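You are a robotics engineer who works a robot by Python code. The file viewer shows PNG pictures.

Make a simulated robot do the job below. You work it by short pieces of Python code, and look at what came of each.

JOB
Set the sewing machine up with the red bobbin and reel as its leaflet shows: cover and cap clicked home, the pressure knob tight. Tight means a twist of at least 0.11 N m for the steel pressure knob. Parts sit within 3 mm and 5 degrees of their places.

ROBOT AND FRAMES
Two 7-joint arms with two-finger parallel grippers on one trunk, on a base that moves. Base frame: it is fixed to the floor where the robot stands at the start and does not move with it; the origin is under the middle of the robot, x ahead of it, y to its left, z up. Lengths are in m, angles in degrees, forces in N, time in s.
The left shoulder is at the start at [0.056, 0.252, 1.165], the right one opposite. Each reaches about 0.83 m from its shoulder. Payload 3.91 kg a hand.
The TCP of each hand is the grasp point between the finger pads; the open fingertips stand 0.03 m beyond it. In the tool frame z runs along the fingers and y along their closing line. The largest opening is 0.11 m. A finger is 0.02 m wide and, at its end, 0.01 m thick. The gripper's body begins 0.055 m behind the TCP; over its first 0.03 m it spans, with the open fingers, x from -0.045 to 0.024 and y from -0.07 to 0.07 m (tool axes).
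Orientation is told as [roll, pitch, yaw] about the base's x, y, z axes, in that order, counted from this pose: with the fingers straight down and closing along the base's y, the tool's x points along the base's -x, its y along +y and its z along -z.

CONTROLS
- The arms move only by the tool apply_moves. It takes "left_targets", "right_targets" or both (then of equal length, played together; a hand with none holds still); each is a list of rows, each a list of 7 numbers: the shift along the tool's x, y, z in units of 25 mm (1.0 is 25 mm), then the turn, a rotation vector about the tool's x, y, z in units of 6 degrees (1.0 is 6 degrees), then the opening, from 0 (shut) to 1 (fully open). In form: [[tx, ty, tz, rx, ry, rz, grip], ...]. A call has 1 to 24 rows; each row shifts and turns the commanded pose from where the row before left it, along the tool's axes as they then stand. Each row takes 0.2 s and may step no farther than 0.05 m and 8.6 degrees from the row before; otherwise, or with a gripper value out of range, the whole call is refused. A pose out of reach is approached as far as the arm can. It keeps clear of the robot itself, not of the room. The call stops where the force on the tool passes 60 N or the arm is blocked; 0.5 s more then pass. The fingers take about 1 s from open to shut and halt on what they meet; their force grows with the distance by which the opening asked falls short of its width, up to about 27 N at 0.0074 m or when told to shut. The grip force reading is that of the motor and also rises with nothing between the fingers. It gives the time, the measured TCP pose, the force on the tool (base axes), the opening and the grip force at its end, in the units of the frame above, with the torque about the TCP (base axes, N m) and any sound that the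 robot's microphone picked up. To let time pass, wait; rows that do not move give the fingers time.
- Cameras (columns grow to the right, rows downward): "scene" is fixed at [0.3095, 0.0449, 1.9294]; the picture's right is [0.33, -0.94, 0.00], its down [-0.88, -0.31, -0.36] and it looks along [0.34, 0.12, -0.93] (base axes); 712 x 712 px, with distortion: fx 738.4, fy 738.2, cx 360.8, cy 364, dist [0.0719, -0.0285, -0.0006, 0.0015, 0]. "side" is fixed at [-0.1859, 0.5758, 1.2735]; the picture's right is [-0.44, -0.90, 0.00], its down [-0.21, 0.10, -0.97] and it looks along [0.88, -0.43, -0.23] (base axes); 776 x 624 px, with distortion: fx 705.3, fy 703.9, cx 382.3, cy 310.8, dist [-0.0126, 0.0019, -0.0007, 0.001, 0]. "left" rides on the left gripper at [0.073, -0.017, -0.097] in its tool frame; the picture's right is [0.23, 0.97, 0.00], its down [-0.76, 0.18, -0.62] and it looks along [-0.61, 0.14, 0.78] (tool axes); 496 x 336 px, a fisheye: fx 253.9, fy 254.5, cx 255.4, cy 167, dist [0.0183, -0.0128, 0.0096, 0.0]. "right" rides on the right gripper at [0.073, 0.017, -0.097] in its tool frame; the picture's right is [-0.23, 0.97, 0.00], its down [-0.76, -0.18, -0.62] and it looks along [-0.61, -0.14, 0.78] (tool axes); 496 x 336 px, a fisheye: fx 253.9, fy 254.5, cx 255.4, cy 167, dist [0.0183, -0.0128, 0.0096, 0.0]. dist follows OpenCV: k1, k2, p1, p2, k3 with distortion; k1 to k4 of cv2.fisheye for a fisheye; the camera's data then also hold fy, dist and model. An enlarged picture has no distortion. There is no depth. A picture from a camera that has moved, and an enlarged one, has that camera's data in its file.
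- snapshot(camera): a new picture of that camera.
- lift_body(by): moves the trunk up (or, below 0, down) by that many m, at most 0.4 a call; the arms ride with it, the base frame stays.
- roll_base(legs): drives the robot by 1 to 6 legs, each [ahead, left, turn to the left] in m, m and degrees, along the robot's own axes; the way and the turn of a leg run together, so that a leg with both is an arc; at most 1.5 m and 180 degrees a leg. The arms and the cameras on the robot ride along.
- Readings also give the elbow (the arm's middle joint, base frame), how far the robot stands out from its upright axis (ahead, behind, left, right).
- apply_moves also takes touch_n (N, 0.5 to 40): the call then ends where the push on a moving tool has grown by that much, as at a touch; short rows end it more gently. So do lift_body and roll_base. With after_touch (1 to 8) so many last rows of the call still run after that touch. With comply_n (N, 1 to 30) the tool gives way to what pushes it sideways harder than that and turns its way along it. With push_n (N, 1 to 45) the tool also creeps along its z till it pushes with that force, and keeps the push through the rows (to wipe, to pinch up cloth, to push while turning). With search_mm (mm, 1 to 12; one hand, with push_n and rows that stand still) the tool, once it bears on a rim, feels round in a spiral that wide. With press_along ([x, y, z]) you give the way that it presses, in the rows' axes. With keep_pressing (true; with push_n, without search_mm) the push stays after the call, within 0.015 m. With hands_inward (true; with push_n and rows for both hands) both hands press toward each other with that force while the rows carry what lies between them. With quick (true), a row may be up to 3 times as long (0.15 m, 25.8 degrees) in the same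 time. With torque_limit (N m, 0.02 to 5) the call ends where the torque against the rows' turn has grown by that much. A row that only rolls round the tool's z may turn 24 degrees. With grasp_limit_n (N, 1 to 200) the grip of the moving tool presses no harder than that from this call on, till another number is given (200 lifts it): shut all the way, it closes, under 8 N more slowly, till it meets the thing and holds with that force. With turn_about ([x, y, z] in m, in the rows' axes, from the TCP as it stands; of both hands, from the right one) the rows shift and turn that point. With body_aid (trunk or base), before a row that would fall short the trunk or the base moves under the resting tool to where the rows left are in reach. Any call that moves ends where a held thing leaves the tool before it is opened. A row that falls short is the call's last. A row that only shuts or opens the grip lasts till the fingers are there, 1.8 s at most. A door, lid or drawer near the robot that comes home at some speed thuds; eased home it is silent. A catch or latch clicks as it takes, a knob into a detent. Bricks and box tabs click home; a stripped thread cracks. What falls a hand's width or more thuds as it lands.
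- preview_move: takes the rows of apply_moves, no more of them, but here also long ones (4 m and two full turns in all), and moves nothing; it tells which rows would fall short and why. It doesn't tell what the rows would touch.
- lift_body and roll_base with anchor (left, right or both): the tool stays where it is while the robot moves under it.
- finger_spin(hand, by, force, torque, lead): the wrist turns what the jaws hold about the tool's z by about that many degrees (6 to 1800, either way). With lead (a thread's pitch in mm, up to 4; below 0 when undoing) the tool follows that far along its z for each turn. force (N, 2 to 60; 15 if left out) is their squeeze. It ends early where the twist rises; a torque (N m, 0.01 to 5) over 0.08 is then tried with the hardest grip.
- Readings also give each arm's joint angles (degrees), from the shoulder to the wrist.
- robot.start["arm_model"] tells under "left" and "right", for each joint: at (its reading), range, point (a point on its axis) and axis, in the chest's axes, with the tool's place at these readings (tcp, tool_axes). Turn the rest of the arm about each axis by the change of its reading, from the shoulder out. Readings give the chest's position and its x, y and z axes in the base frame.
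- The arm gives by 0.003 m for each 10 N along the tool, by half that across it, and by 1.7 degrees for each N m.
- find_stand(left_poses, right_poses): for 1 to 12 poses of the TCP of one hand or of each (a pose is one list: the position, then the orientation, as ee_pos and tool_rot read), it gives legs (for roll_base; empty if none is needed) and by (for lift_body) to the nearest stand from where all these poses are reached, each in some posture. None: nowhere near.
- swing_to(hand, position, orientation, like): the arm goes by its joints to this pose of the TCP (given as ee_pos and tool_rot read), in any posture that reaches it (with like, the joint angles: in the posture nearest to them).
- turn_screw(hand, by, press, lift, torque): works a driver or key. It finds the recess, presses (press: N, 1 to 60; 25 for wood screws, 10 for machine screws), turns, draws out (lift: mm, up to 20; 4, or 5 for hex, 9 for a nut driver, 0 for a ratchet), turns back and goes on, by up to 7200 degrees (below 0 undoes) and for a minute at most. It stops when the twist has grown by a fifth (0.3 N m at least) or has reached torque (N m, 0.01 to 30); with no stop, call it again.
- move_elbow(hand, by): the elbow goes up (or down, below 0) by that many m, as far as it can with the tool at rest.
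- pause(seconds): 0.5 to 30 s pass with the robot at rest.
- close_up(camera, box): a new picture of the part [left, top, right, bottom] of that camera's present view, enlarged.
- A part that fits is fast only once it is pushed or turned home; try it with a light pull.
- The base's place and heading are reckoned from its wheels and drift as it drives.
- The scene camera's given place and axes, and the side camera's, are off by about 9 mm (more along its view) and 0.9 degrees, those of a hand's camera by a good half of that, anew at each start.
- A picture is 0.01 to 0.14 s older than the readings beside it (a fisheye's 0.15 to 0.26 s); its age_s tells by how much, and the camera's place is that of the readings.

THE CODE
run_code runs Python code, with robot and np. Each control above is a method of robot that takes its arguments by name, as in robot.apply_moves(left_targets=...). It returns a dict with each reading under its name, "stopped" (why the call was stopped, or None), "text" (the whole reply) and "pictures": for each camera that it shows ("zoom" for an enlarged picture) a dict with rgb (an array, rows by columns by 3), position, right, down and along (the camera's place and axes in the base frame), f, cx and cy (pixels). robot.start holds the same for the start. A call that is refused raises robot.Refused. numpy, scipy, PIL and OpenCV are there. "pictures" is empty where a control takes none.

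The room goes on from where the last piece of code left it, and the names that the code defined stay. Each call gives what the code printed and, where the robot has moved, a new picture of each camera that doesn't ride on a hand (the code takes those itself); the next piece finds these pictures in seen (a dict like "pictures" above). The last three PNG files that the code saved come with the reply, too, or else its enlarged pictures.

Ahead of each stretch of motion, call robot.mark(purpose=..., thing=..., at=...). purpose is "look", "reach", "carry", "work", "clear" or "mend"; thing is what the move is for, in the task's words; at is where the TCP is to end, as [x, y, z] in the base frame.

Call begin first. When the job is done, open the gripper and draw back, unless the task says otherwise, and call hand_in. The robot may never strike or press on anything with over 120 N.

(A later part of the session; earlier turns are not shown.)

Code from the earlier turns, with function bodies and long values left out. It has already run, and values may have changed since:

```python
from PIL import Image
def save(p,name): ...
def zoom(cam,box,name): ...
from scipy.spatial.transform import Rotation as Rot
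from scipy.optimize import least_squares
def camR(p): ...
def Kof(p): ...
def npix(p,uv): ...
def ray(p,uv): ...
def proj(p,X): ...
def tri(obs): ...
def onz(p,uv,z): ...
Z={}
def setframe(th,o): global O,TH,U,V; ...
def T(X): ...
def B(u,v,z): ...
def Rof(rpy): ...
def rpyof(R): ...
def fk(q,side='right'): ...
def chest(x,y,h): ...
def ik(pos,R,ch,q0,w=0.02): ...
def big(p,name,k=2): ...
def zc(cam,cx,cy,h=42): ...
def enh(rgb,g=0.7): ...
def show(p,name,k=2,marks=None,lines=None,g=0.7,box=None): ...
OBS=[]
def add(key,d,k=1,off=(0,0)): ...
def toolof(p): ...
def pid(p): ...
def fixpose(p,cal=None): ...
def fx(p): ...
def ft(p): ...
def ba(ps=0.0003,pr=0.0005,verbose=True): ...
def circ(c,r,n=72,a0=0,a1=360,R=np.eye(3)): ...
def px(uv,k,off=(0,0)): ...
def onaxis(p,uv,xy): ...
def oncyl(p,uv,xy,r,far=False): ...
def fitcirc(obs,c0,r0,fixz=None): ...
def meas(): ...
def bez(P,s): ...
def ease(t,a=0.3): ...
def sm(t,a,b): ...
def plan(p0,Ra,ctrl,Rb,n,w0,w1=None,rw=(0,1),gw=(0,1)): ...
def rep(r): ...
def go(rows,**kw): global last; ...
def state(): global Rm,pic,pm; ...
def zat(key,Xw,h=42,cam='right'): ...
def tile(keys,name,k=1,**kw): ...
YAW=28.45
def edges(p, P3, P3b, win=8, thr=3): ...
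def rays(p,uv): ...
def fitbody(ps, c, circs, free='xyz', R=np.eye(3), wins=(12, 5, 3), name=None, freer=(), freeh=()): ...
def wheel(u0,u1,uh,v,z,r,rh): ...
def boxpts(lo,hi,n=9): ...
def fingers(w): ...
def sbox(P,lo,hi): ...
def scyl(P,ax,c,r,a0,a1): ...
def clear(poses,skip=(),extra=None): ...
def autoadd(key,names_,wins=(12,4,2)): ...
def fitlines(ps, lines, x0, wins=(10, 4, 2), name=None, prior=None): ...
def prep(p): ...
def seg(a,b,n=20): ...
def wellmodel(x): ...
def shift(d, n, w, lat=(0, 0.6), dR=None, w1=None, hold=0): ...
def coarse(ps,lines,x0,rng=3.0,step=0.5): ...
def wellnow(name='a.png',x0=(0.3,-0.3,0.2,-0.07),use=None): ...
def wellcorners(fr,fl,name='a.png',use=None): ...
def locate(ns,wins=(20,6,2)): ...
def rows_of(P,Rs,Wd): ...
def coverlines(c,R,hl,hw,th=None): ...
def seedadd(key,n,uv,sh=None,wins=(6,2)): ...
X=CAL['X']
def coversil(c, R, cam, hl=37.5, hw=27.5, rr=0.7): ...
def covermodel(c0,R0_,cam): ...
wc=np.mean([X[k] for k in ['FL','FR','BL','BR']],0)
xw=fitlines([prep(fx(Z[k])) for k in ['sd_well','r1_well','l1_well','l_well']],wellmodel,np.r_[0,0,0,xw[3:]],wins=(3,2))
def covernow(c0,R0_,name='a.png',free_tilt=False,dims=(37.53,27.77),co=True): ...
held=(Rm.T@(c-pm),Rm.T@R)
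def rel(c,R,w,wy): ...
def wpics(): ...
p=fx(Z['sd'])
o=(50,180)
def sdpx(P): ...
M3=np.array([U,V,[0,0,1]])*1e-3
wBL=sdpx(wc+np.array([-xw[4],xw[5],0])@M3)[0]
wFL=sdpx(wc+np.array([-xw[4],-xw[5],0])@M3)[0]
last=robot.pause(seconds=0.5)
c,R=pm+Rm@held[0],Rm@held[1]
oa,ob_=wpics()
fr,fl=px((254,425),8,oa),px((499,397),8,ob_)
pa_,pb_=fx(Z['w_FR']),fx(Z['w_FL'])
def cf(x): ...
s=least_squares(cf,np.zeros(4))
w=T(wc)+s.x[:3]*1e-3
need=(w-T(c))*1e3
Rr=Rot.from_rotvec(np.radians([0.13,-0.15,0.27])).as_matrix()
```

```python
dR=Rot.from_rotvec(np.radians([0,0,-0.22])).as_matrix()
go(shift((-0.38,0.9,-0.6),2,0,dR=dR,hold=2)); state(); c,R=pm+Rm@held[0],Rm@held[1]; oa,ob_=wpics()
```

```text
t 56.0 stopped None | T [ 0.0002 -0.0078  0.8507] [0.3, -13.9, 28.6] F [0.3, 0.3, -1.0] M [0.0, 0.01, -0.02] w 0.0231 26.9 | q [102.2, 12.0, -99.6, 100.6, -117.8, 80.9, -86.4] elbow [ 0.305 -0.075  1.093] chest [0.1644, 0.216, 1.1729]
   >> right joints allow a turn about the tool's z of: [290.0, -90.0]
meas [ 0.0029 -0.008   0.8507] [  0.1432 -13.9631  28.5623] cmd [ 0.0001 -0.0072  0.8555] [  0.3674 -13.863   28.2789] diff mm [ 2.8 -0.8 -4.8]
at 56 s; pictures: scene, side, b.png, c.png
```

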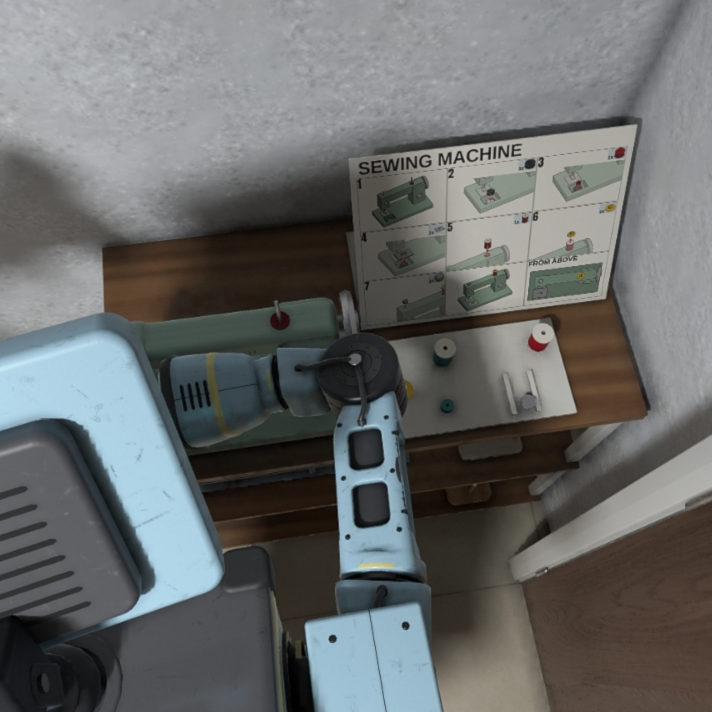

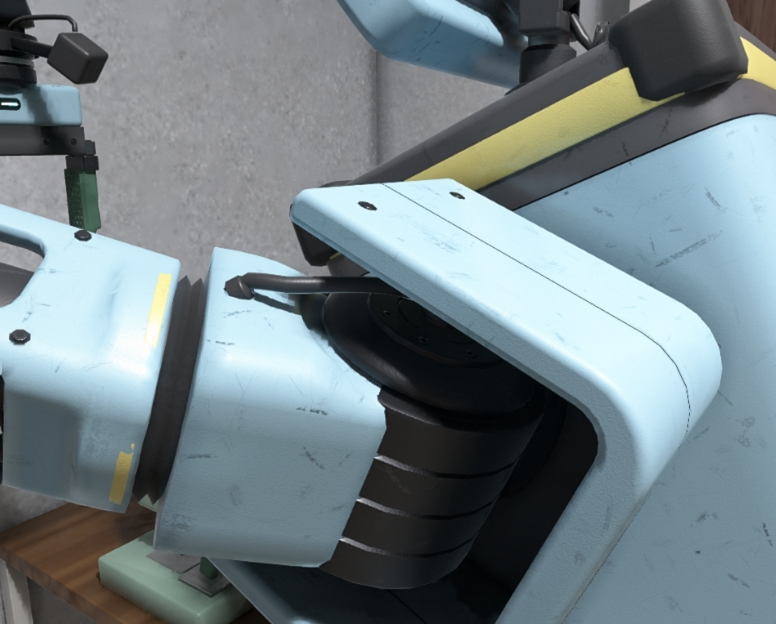

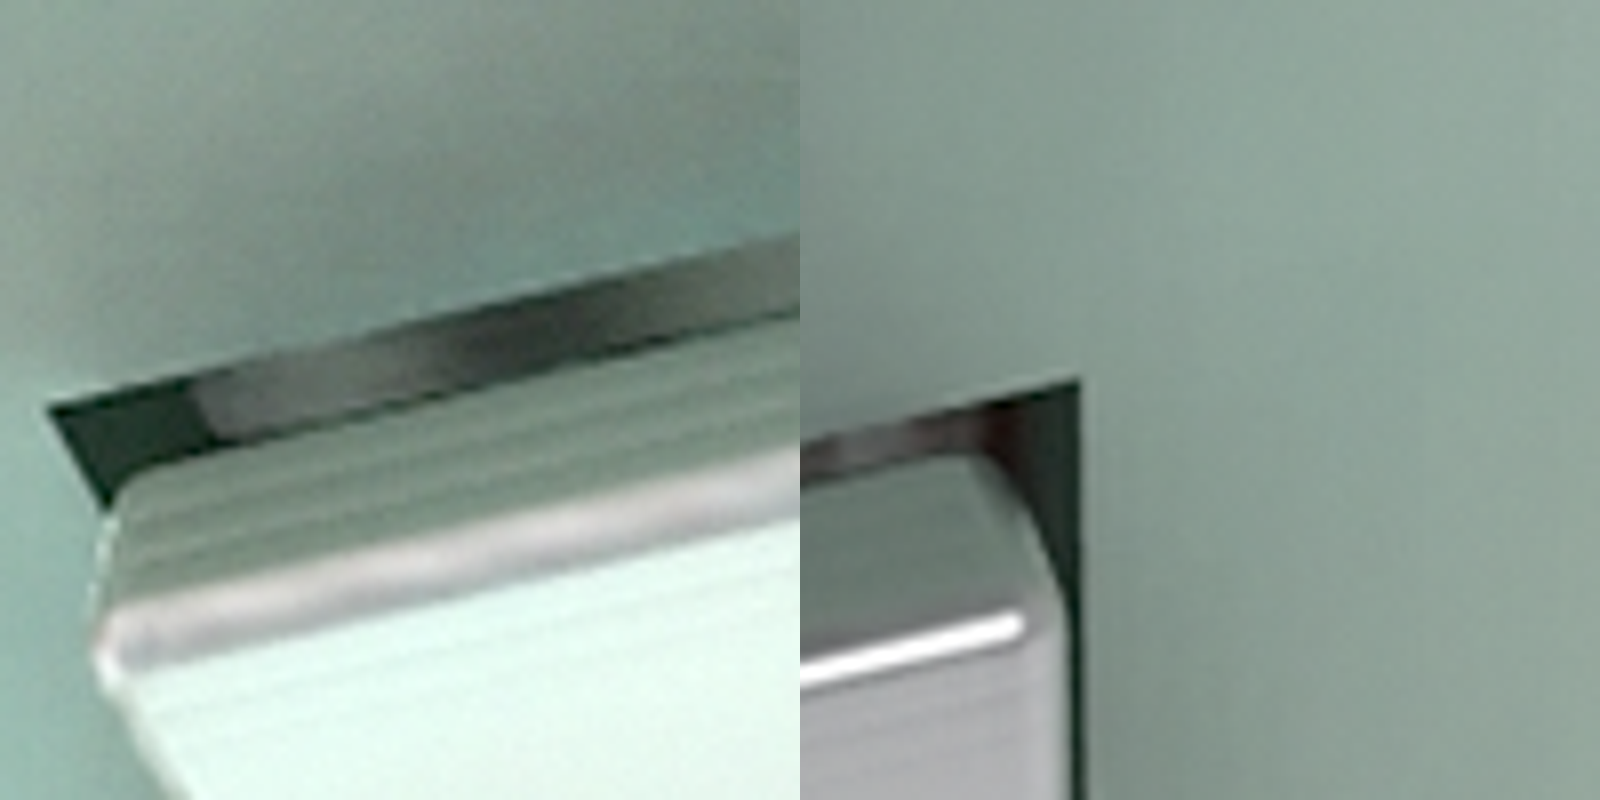

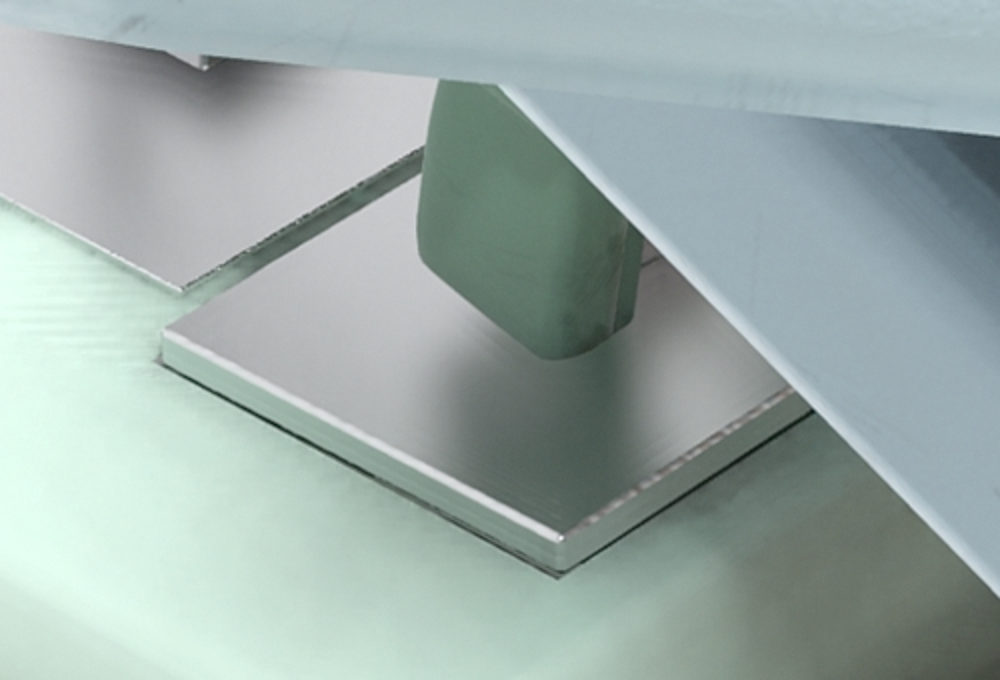

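```python
fr,fl=px((44,403),8,oa),px((282,376),8,ob_); pa_,pb_=fx(Z['w_FR']),fx(Z['w_FL'])
s=least_squares(cf,np.zeros(4)); w=T(wc)+s.x[:3]*1e-3; rel(c,R,w,s.x[3]); need=(w-T(c))*1e3
if np.abs(need[:2]).max()<0.5:
    go(shift((need[0]*0.7,need[1]*0.7,-3.6),4,0,lat=(0,0.4),dR=Rot.from_rotvec(np.radians([0,0,-0.1])).as_matrix(),hold=2)); state(); c,R=pm+Rm@held[0],Rm@held[1]; oa,ob_=wpics()
```

```text
need mm [-0.11  0.13 -3.65] need yaw -0.23 tilt u,v [-0.22 -0.1 ]
t 57.3 stopped None | T [-0.0001 -0.0073  0.8484] [0.1, -14.1, 28.2] F [2.1, 0.3, 0.0] M [-0.06, -0.05, -0.08] w 0.0231 27.3 | q [101.9, 11.8, -99.9, 100.4, -118.3, 80.9, -85.7] elbow [ 0.304 -0.073  1.09 ] chest [0.1646, 0.2161, 1.1729]
   >> right joints allow a turn about the tool's z of: [290.0, -90.0]
   >> heard: snap
meas [ 0.0008 -0.0081  0.8476] [  0.0126 -14.1518  28.1646] cmd [ 0.0001 -0.0072  0.8555] [  0.3674 -13.863   28.2789] diff mm [ 0.6 -0.9 -7.9]
at 57 s; pictures: scene, side, b.png, c.png
```

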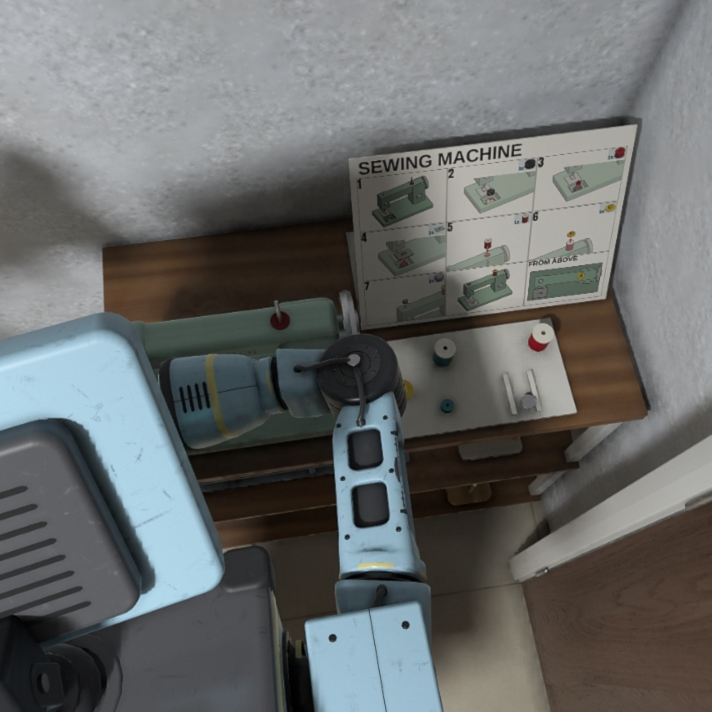

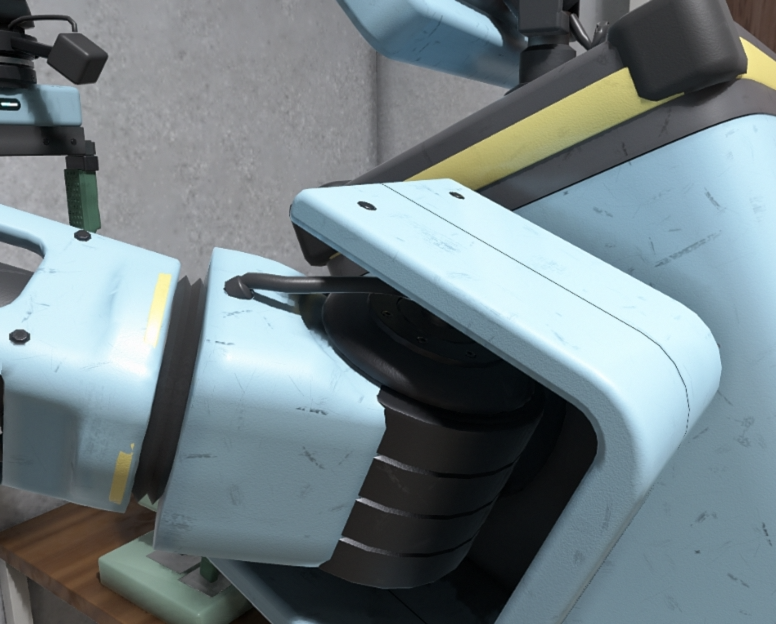

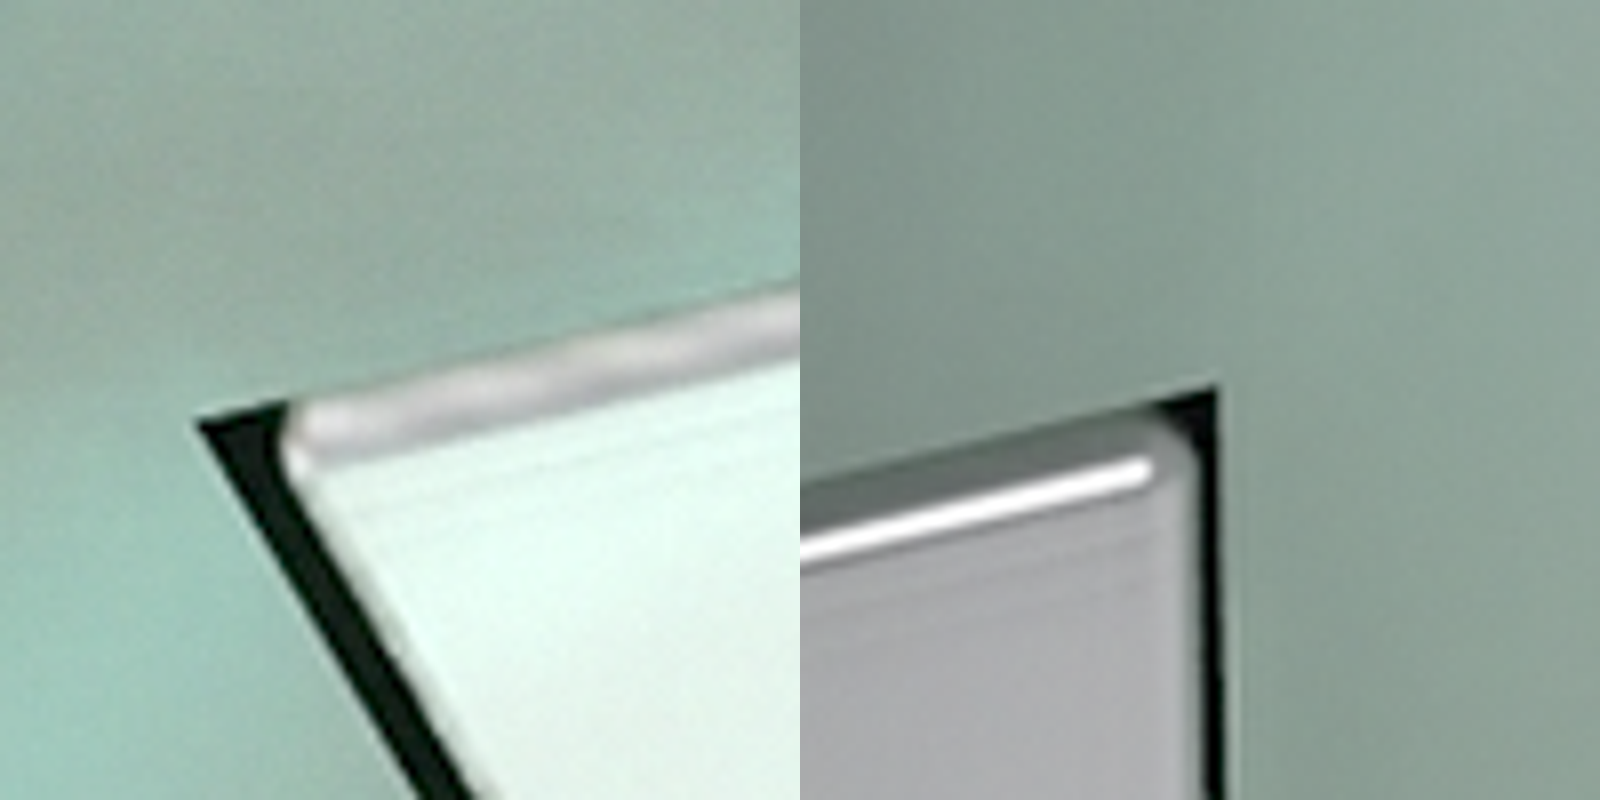

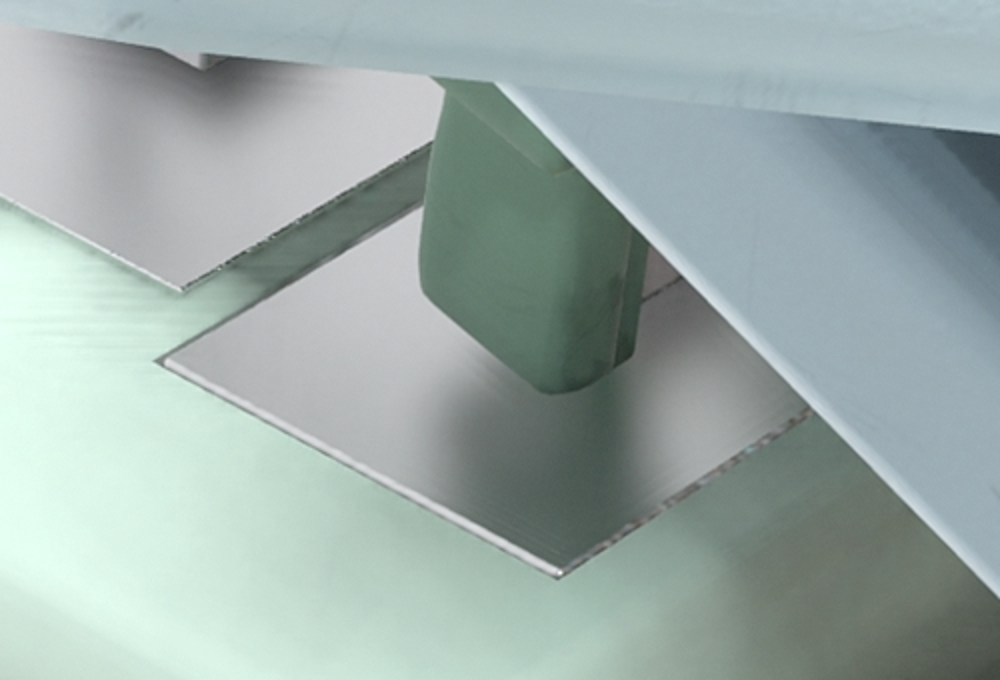

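```python
robot.mark(purpose='work',thing='cover',at=[float(v) for v in pm])
go(shift((0,0,-2.5),2,0,hold=2))
go(shift((0,0,3.4),3,0,hold=3)); state(); oa,ob_=wpics()
```

```text
t 58.2 stopped None | T [-0.     -0.0072  0.8483] [0.1, -14.2, 28.2] F [2.1, -0.8, 4.9] M [-0.05, -0.01, -0.06] w 0.0231 26.6 | q [101.8, 11.8, -99.9, 100.3, -118.4, 80.9, -85.7] elbow [ 0.304 -0.073  1.09 ] chest [0.1642, 0.2158, 1.173]
   >> right joints allow a turn about the tool's z of: [290.0, -90.0]
t 59.5 stopped None | T [-0.     -0.0072  0.8483] [0.1, -14.1, 28.2] F [-0.8, -0.6, -4.0] M [0.0, 0.01, -0.07] w 0.0231 27.4 | q [101.9, 11.9, -99.9, 100.4, -118.3, 80.8, -85.8] elbow [ 0.304 -0.073  1.09 ] chest [0.1644, 0.2161, 1.1729]
   >> right joints allow a turn about the tool's z of: [290.0, -90.0]
meas [ 0.0008 -0.0079  0.8475] [  0.0161 -14.1038  28.2   ] cmd [ 0.0001 -0.0072  0.8555] [  0.3674 -13.863   28.2789] diff mm [ 0.7 -0.7 -8. ]
at 60 s; pictures: scene, side, b.png, c.png
```

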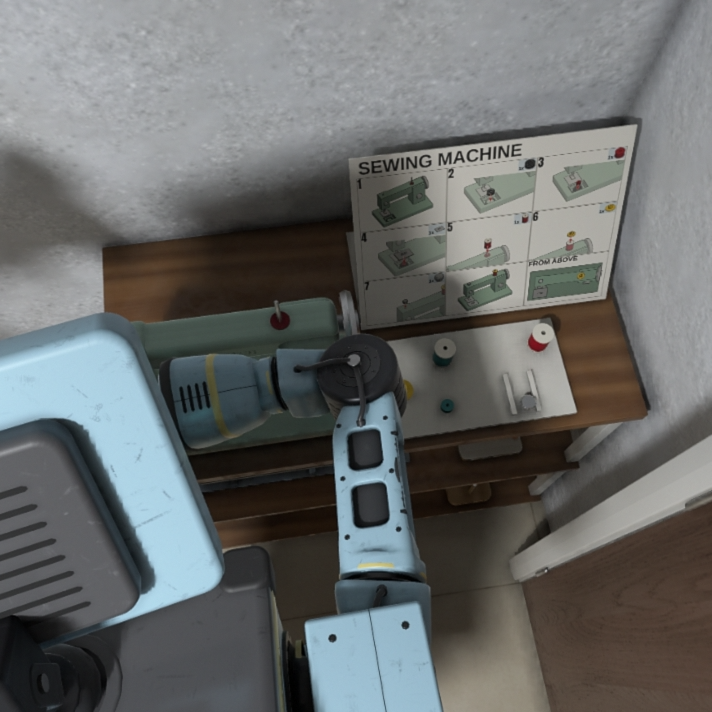

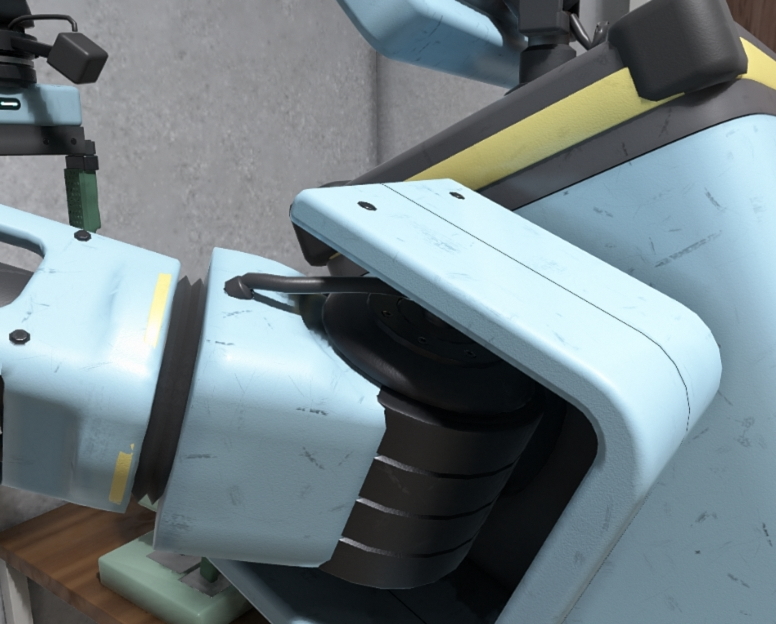

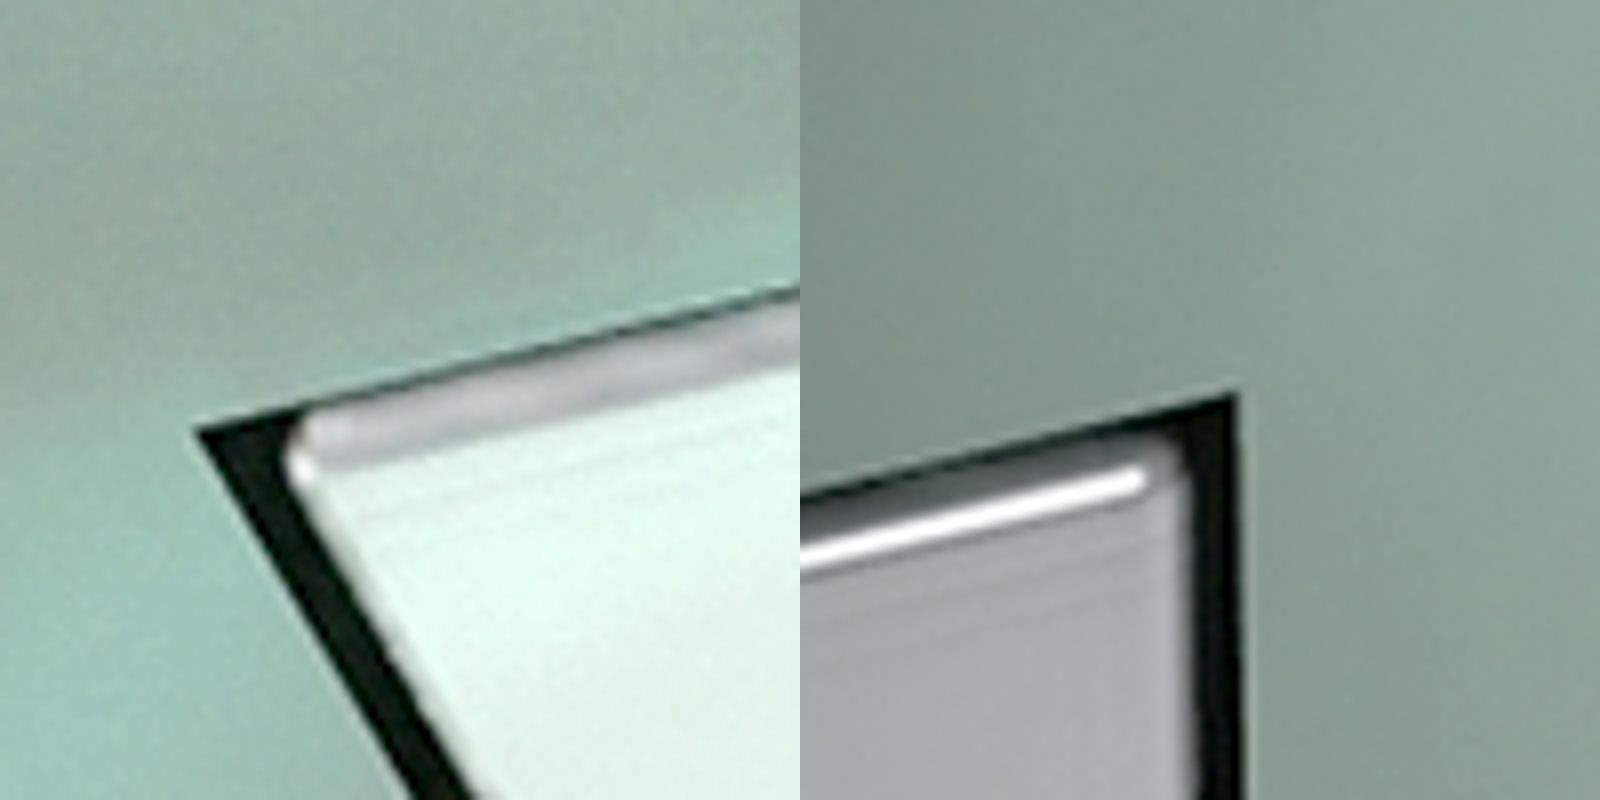

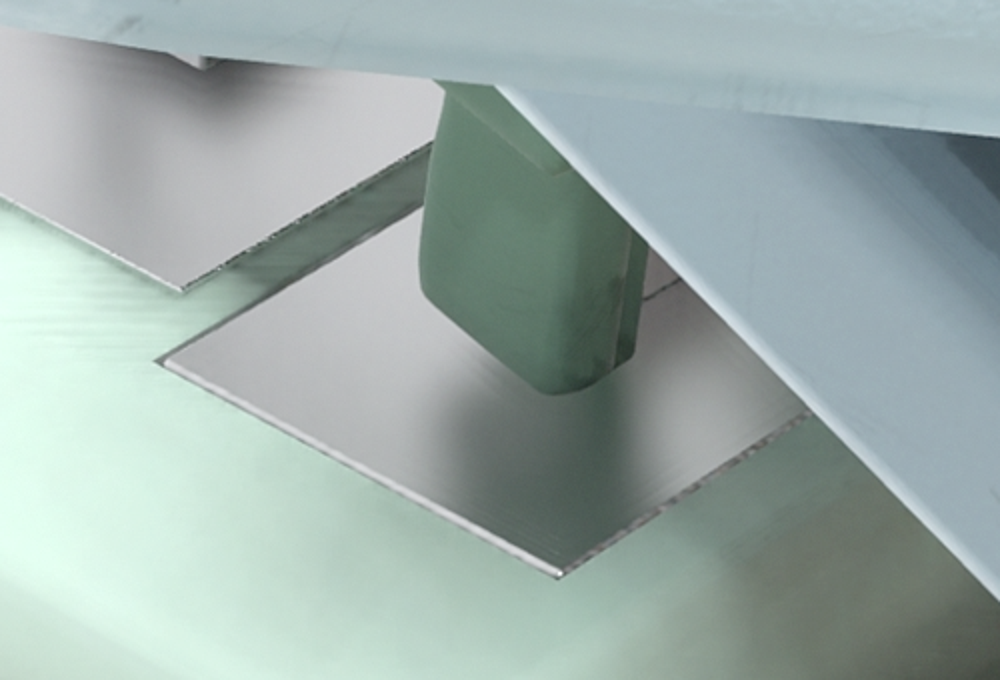

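```python
zat('sc',X['redreel'],h=60,cam='scene'); autoadd('sc',['redreel'],(8,3,2)); OBS.pop()
Rnow=Rof([0.25,-14.05,28.2]); p0=wc+[0,0,0.0003]-Rnow@held[0]
robot.mark(purpose='clear',thing='cover',at=[float(v) for v in p0+[0,0,0.03]])
go(shift((0,0,-0.9),1,0)+[[0]*6+[0.052/0.11]])
Rg=Rof([0,0,YAW-35]); g=X['redreel']+[0,0,0.003]; pre=g+[0,0,0.045]
ctrl=[p0+[0,0,0.035]-V*0.005,B(0.0,-0.07,0.89),B(0.3,-0.08,0.89),B(0.52,-0.04,0.91),pre+[0,0,0.04],pre+[0,0,0.03],pre]
PP=plan(p0,Rnow,ctrl,Rg,90,0.052,rw=(0.35,0.95)); cl=clear(list(zip(*PP))); print(cl)
PL=plan(p0,Rnow,ctrl,Rg,21,0.052,rw=(0.35,0.95)); rows=rows_of(*PL); print(T(PL[0])[[1,2,3,4,5,-7,-6,-5,-4,-3,-2,-1]],np.linalg.norm(np.array(rows)[:,:3],axis=1).max()*25)
if cl[0][2]>6:
    robot.mark(purpose='reach',thing='red reel',at=[float(v) for v in g])
    go(rows+[[0]*6+[rows[-1][6]]]*2); CMD=(PL[0][-1],PL[1][-1]); state()
    show(pic,'a.png',marks=proj(fx(pic),[X[k] for k in ['tealreel','redreel','knob']])); zat('h',X['redreel']-[0,0,0.005],h=50); show(Z['h'],'b.png',lines=[proj(fx(Z['h']),circ(X['redreel'],0.017))])
```

```text
sc redreel [359.3 354.7] [ 0.1 -0.1  0. ] [17.0, 3.58]   fit n 132 med mm 0.001 c
t 60.4 stopped None | T [-0.0002 -0.0071  0.8485] [0.2, -14.1, 28.2] F [0.1, -0.5, -0.9] M [0.01, 0.01, 0.02] w 0.0525 0.0 | q [101.9, 11.8, -99.8, 100.4, -118.3, 80.8, -85.8] elbow [ 0.304 -0.073  1.09 ] chest [0.1643, 0.216, 1.173]
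   >> right joints allow a turn about the tool's z of: [290.0, -90.0]
[('bulge', 'dial', 7.4), ('bulge', 'head', 17.7), ('fing', 'redreel', 18.1), ('bulge', 'arm', 23.7), ('bulge', 'wheel', 25.8)]
[[-0.0003 -0.0078  0.8489]
 [ 0.0018 -0.0126  0.8585]
 [ 0.0139 -0.022   0.8682]
 [ 0.0369 -0.0312  0.875 ]
 [ 0.0688 -0.0386  0.8801]
 [ 0.5186  0.0111  0.9062]
 [ 0.556   0.0266  0.9065]
 [ 0.5857  0.0414  0.9052]
 [ 0.6074  0.0546  0.9013]
 [ 0.6197  0.0637  0.8919]
 [ 0.6215  0.0652  0.8812]
 [ 0.6215  0.0652  0.8775]] 46.42709742148041
t 65.1 stopped None | T [0.624  0.0687 0.8807] [0.2, 0.2, -6.6] F [0.4, 0.3, 1.1] M [0.01, 0.02, 0.0] w 0.0525 0.0 | q [107.2, 64.0, -98.9, 55.3, -83.7, 76.2, -153.4] elbow [ 0.551 -0.226  1.141] chest [0.1643, 0.216, 1.1729]
   >> right joints allow a turn about the tool's z of: [320.0, -20.0]
meas [0.6241 0.0693 0.8794] [ 0.0776  0.1262 -6.4516] cmd [0.6215 0.0652 0.8775] [ 0.    0.   -6.55] diff mm [2.5 4.1 1.9]
at 65 s; pictures: scene, side, a.png, b.png
```

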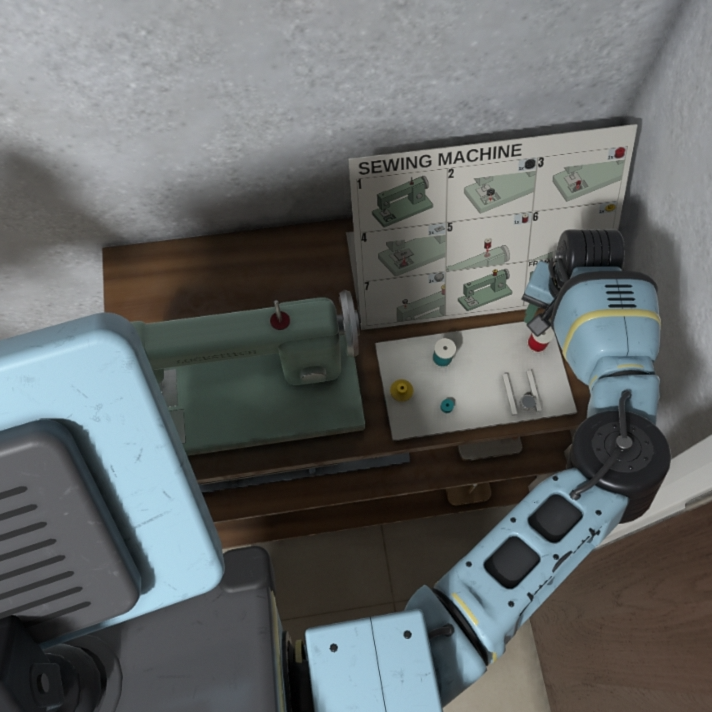

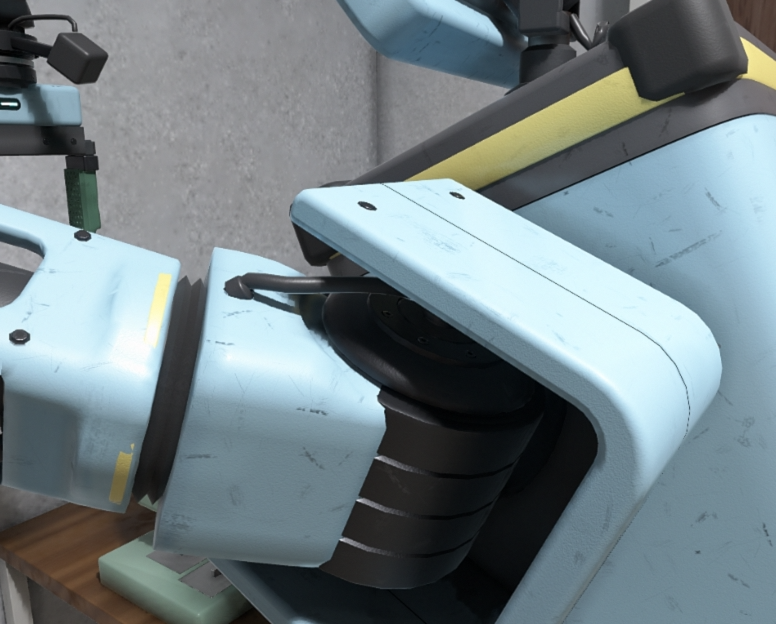

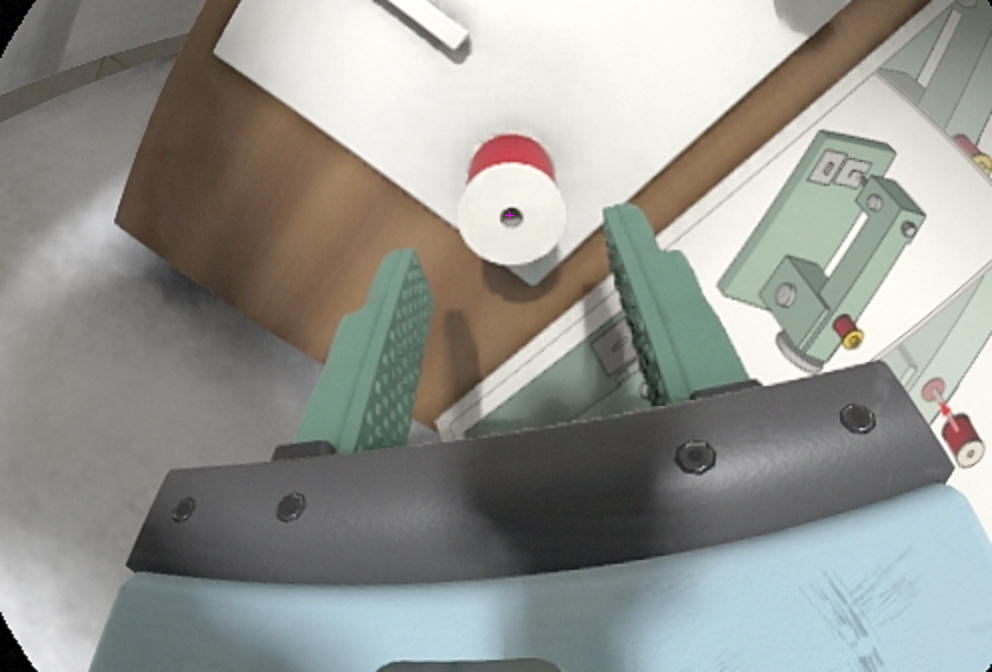

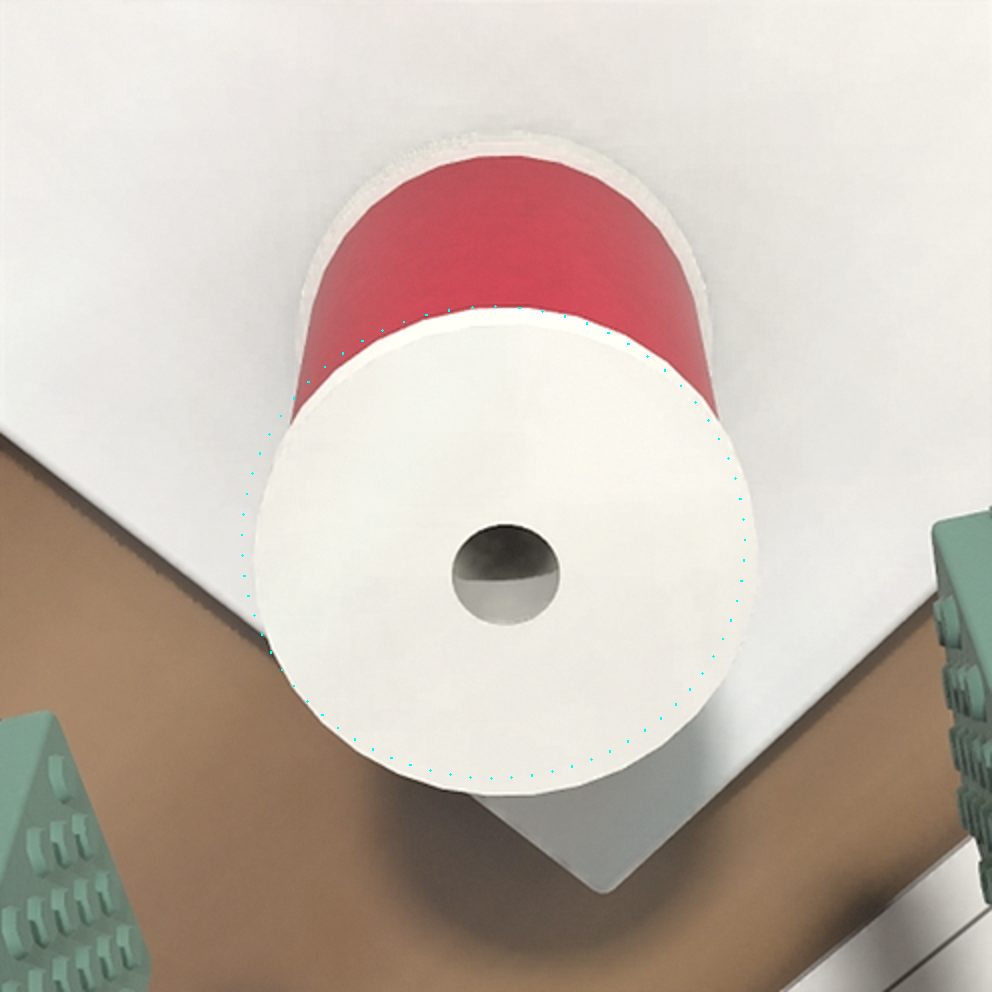

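```python
p=fx(Z['h']); c,R,REELM=fitbody(p,onz(p,(252.5,287),X['redreel'][2]+0.0005),[(0,0.017,130,230),(0,0.00365,0,360),(-0.0025,0.017,-55,55),(-0.0415,0.0162,-60,60)],free='xy',freer=(0,1,3),freeh=(2,),wins=(6,3,2),name='b.png'); print(T(c))
g=c+[0,0,0.002]; dd=(T(g)-T(pm))*1e3; print(dd)
go(shift(dd,6,0.052,dR=Rg@Rm.T)+[[0]*7],grasp_limit_n=20); state()
Z['h']=zc('right',255,145,62); p=fx(Z['h'])
c,R,q=fitbody(p,pm+Rm@[0,0,0.002],REELM,free='xy',wins=(14,6)); c,R,q=fitbody(p,c,REELM,free='xyzab',wins=(5,3,2),name='a.png'); print(T(c),'in tool',Rm.T@(c-pm),R[:,2])
```

```text
fit n 172 med mm 0.002 circs [(0.0, np.float64(17.09)), (0.0, np.float64(3.66)), (np.float64(-3.38), 17.0), (-41.5, np.float64(15.86))]
[0.6217 0.0665 0.83  ]
[ -2.3459  -2.8052 -47.382 ]
t 67.8 stopped None | T [0.6208 0.0633 0.8316] [0.2, 0.1, -6.5] F [-0.9, 0.4, 0.2] M [0.0, -0.01, 0.0] w 0.0332 18.3 | q [101.2, 62.4, -98.8, 53.4, -82.5, 70.4, -154.0] elbow [ 0.544 -0.22   1.118] chest [0.1644, 0.216, 1.1729]
   >> right joints allow a turn about the tool's z of: [320.0, -10.0]
meas [0.6201 0.063  0.8304] [ 0.0589  0.1051 -6.3974] cmd [0.6215 0.0652 0.8775] [ 0.    0.   -6.55] diff mm [ -1.4  -2.3 -47.1]
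  fit n 172 med mm 0.035 circs [(0.0, np.float64(17.09)), (0.0, np.float64(3.66)), (np.float64(-3.38), 17.0), (-41.5, np.float64(15.86))]
  fit n 172 med mm 0.002 circs [(0.0, np.float64(17.09)), (0.0, np.float64(3.66)), (np.float64(-3.38), 17.0), (-41.5, np.float64(15.86))]
[0.621  0.0641 0.8288] in tool [-0.0014 -0.      0.0016] [0.0015 0.0017 1.    ]
at 68 s; pictures: scene, side, b.png, a.png
```

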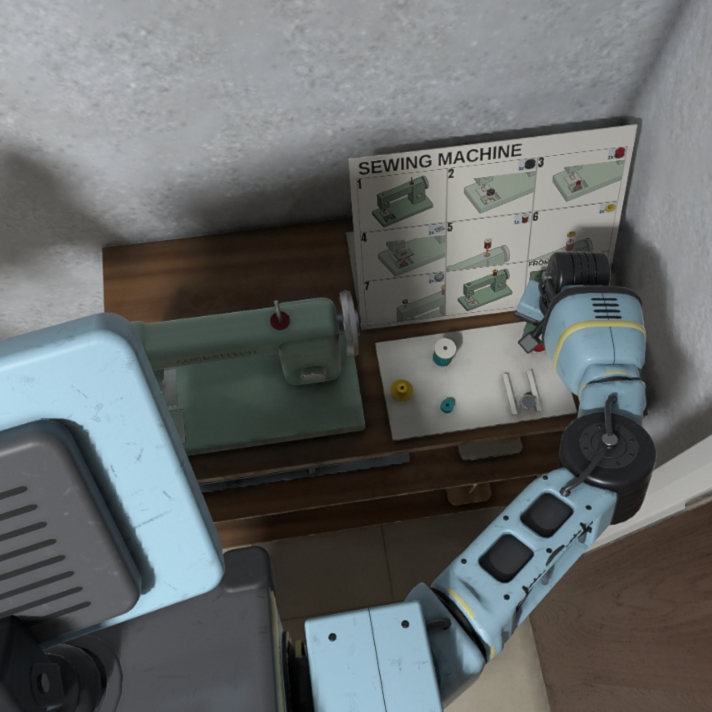

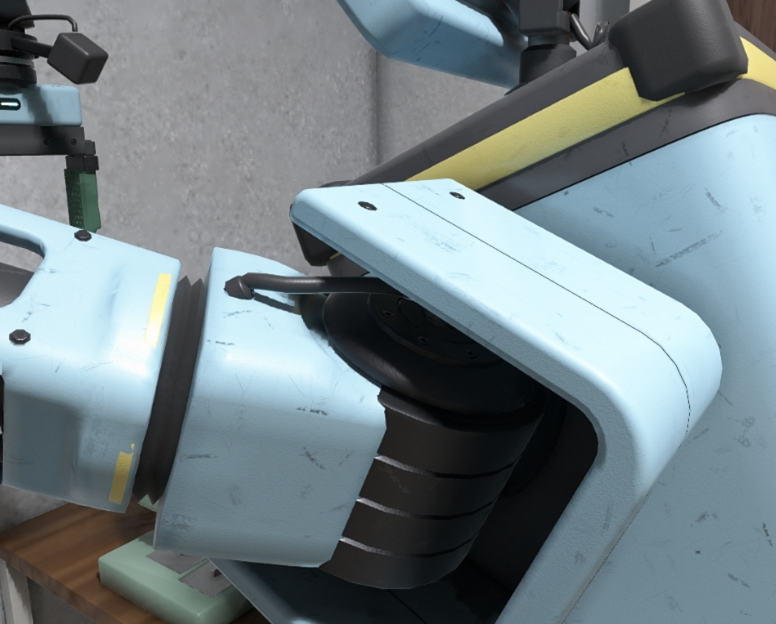

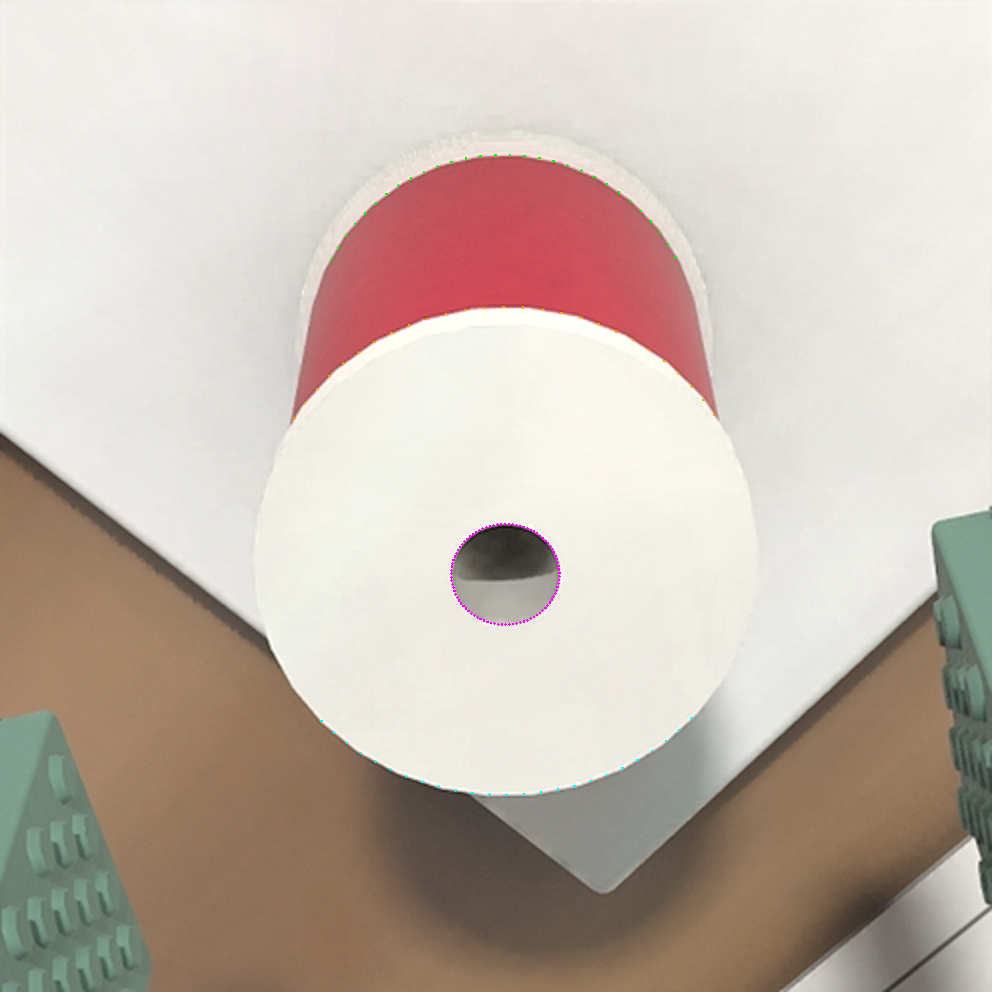

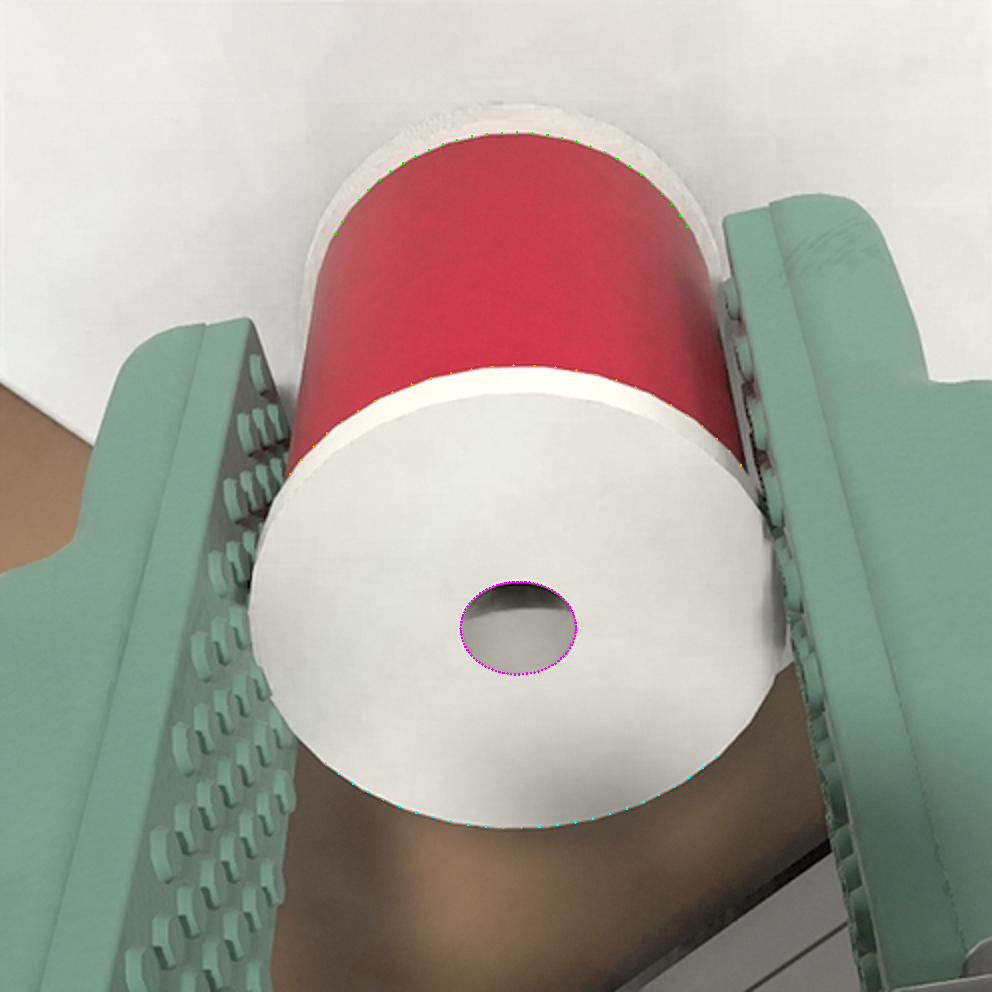

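```python
held=(Rm.T@(c-pm),Rm.T@R); p0=pm-(c-X['redreel'])
HELD=np.vstack([circ(held[0]+held[1][:,2]*d_,r_,24,R=held[1]) for d_ in (0,-0.022,-0.044) for r_ in (0.004,0.01,0.0172)])
pb,_,FELT=fitbody([fx(Z['r1_pin']),fx(Z['sc_mach'])],X['pinbase'],[(0,0.013,60,160),(0,0.013,200,300),(-0.0015,0.013,-60,60)],free='xy',freer=(0,1),freeh=(2,),wins=(4,2)); print(T(pb),T(X['pinbase']),T(X['pintop']))
Rt=Rof([0,0,YAW-30]); hov=X['pintop']+[0,0,0.044+0.010]-Rt@held[0]
ctrl=[p0+[0,0,0.10],B(0.56,0.04,1.08),B(0.36,0.06,1.15),hov+[0,0,0.04]+U*0.005,hov+[0,0,0.02],hov]
PP=plan(p0,Rm,ctrl,Rt,90,0.034); cl=clear(list(zip(*PP)),skip=('redreel',),extra=HELD); print(cl)
PL=plan(p0,Rm,ctrl,Rt,19,0); rows=rows_of(*PL); print(np.linalg.norm(np.array(rows)[:,:3],axis=1).max()*25)
if cl[0][2]>6:
    robot.mark(purpose='carry',thing='red reel',at=[float(v) for v in X['pinbase']+[0,0,0.044]-Rt@held[0]])
    go(rows+[[0]*7]*2); CMD=(PL[0][-1],PL[1][-1]); state()
    Z['h']=zc('right',255,145,62); c,R,q=fitbody(fx(Z['h']),pm+Rm@held[0],REELM,R=Rm@held[1],free='xyzab',wins=(8,4,2),name='a.png'); print(T(c),'in tool',Rm.T@(c-pm),R[:,2])
    zat('p1',X['pinbase']+[0,0,0.02]); show(Z['p1'],'b.png',lines=[proj(fx(Z['p1']),circ(pb,0.013))])
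    zat('sc',X['pintop'],h=60,cam='scene'); zat('lp',X['pintop'],cam='left')
    Image.fromarray(np.hstack([np.array(show(Z['sc'],None,k=1)),np.array(show(Z['lp'],None,k=1).resize((712,712)))])).save('c.png')
```

```text
fit n 155 med mm 0.15 circs [(0.0, np.float64(13.9)), (0.0, np.float64(14.18)), (np.float64(-3.53), 13.0)]
[0.2096 0.0758 0.9835] [0.2095 0.0759 0.9835] [0.2095 0.076  1.0418]
[('held', 'pin', 8.9), ('fing', 'pin', 28.0), ('held', 'leaf', 44.6), ('fing', 'leaf', 47.0), ('bulge', 'leaf', 61.7)]
43.132770759558966
t 72.1 stopped None | T [0.2063 0.074  1.0965] [-0.4, -0.4, -1.7] F [-0.1, 0.1, -0.1] M [-0.02, -0.01, 0.0] w 0.0332 18.5 | q [128.8, 36.8, -90.9, 91.0, -78.1, 98.1, -94.0] elbow [ 0.44  -0.122  1.239] chest [0.1643, 0.216, 1.173]
   >> right joints allow a turn about the tool's z of: [270.0, -80.0]
meas [0.2053 0.0741 1.0953] [-0.27   -0.2774 -1.8013] cmd [0.2088 0.0748 1.0975] [ 0.    0.   -1.55] diff mm [-3.5 -0.7 -2.1]
  fit n 157 med mm 0.044 circs [(0.0, np.float64(17.09)), (0.0, np.float64(3.66)), (np.float64(-3.38), 17.0), (-41.5, np.float64(15.86))]
[0.2056 0.0749 1.0945] in tool [-0.0009  0.0001  0.0009] [ 0.0174 -0.0028  0.9998]
at 72 s; pictures: scene, side, a.png, b.png, c.png
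```

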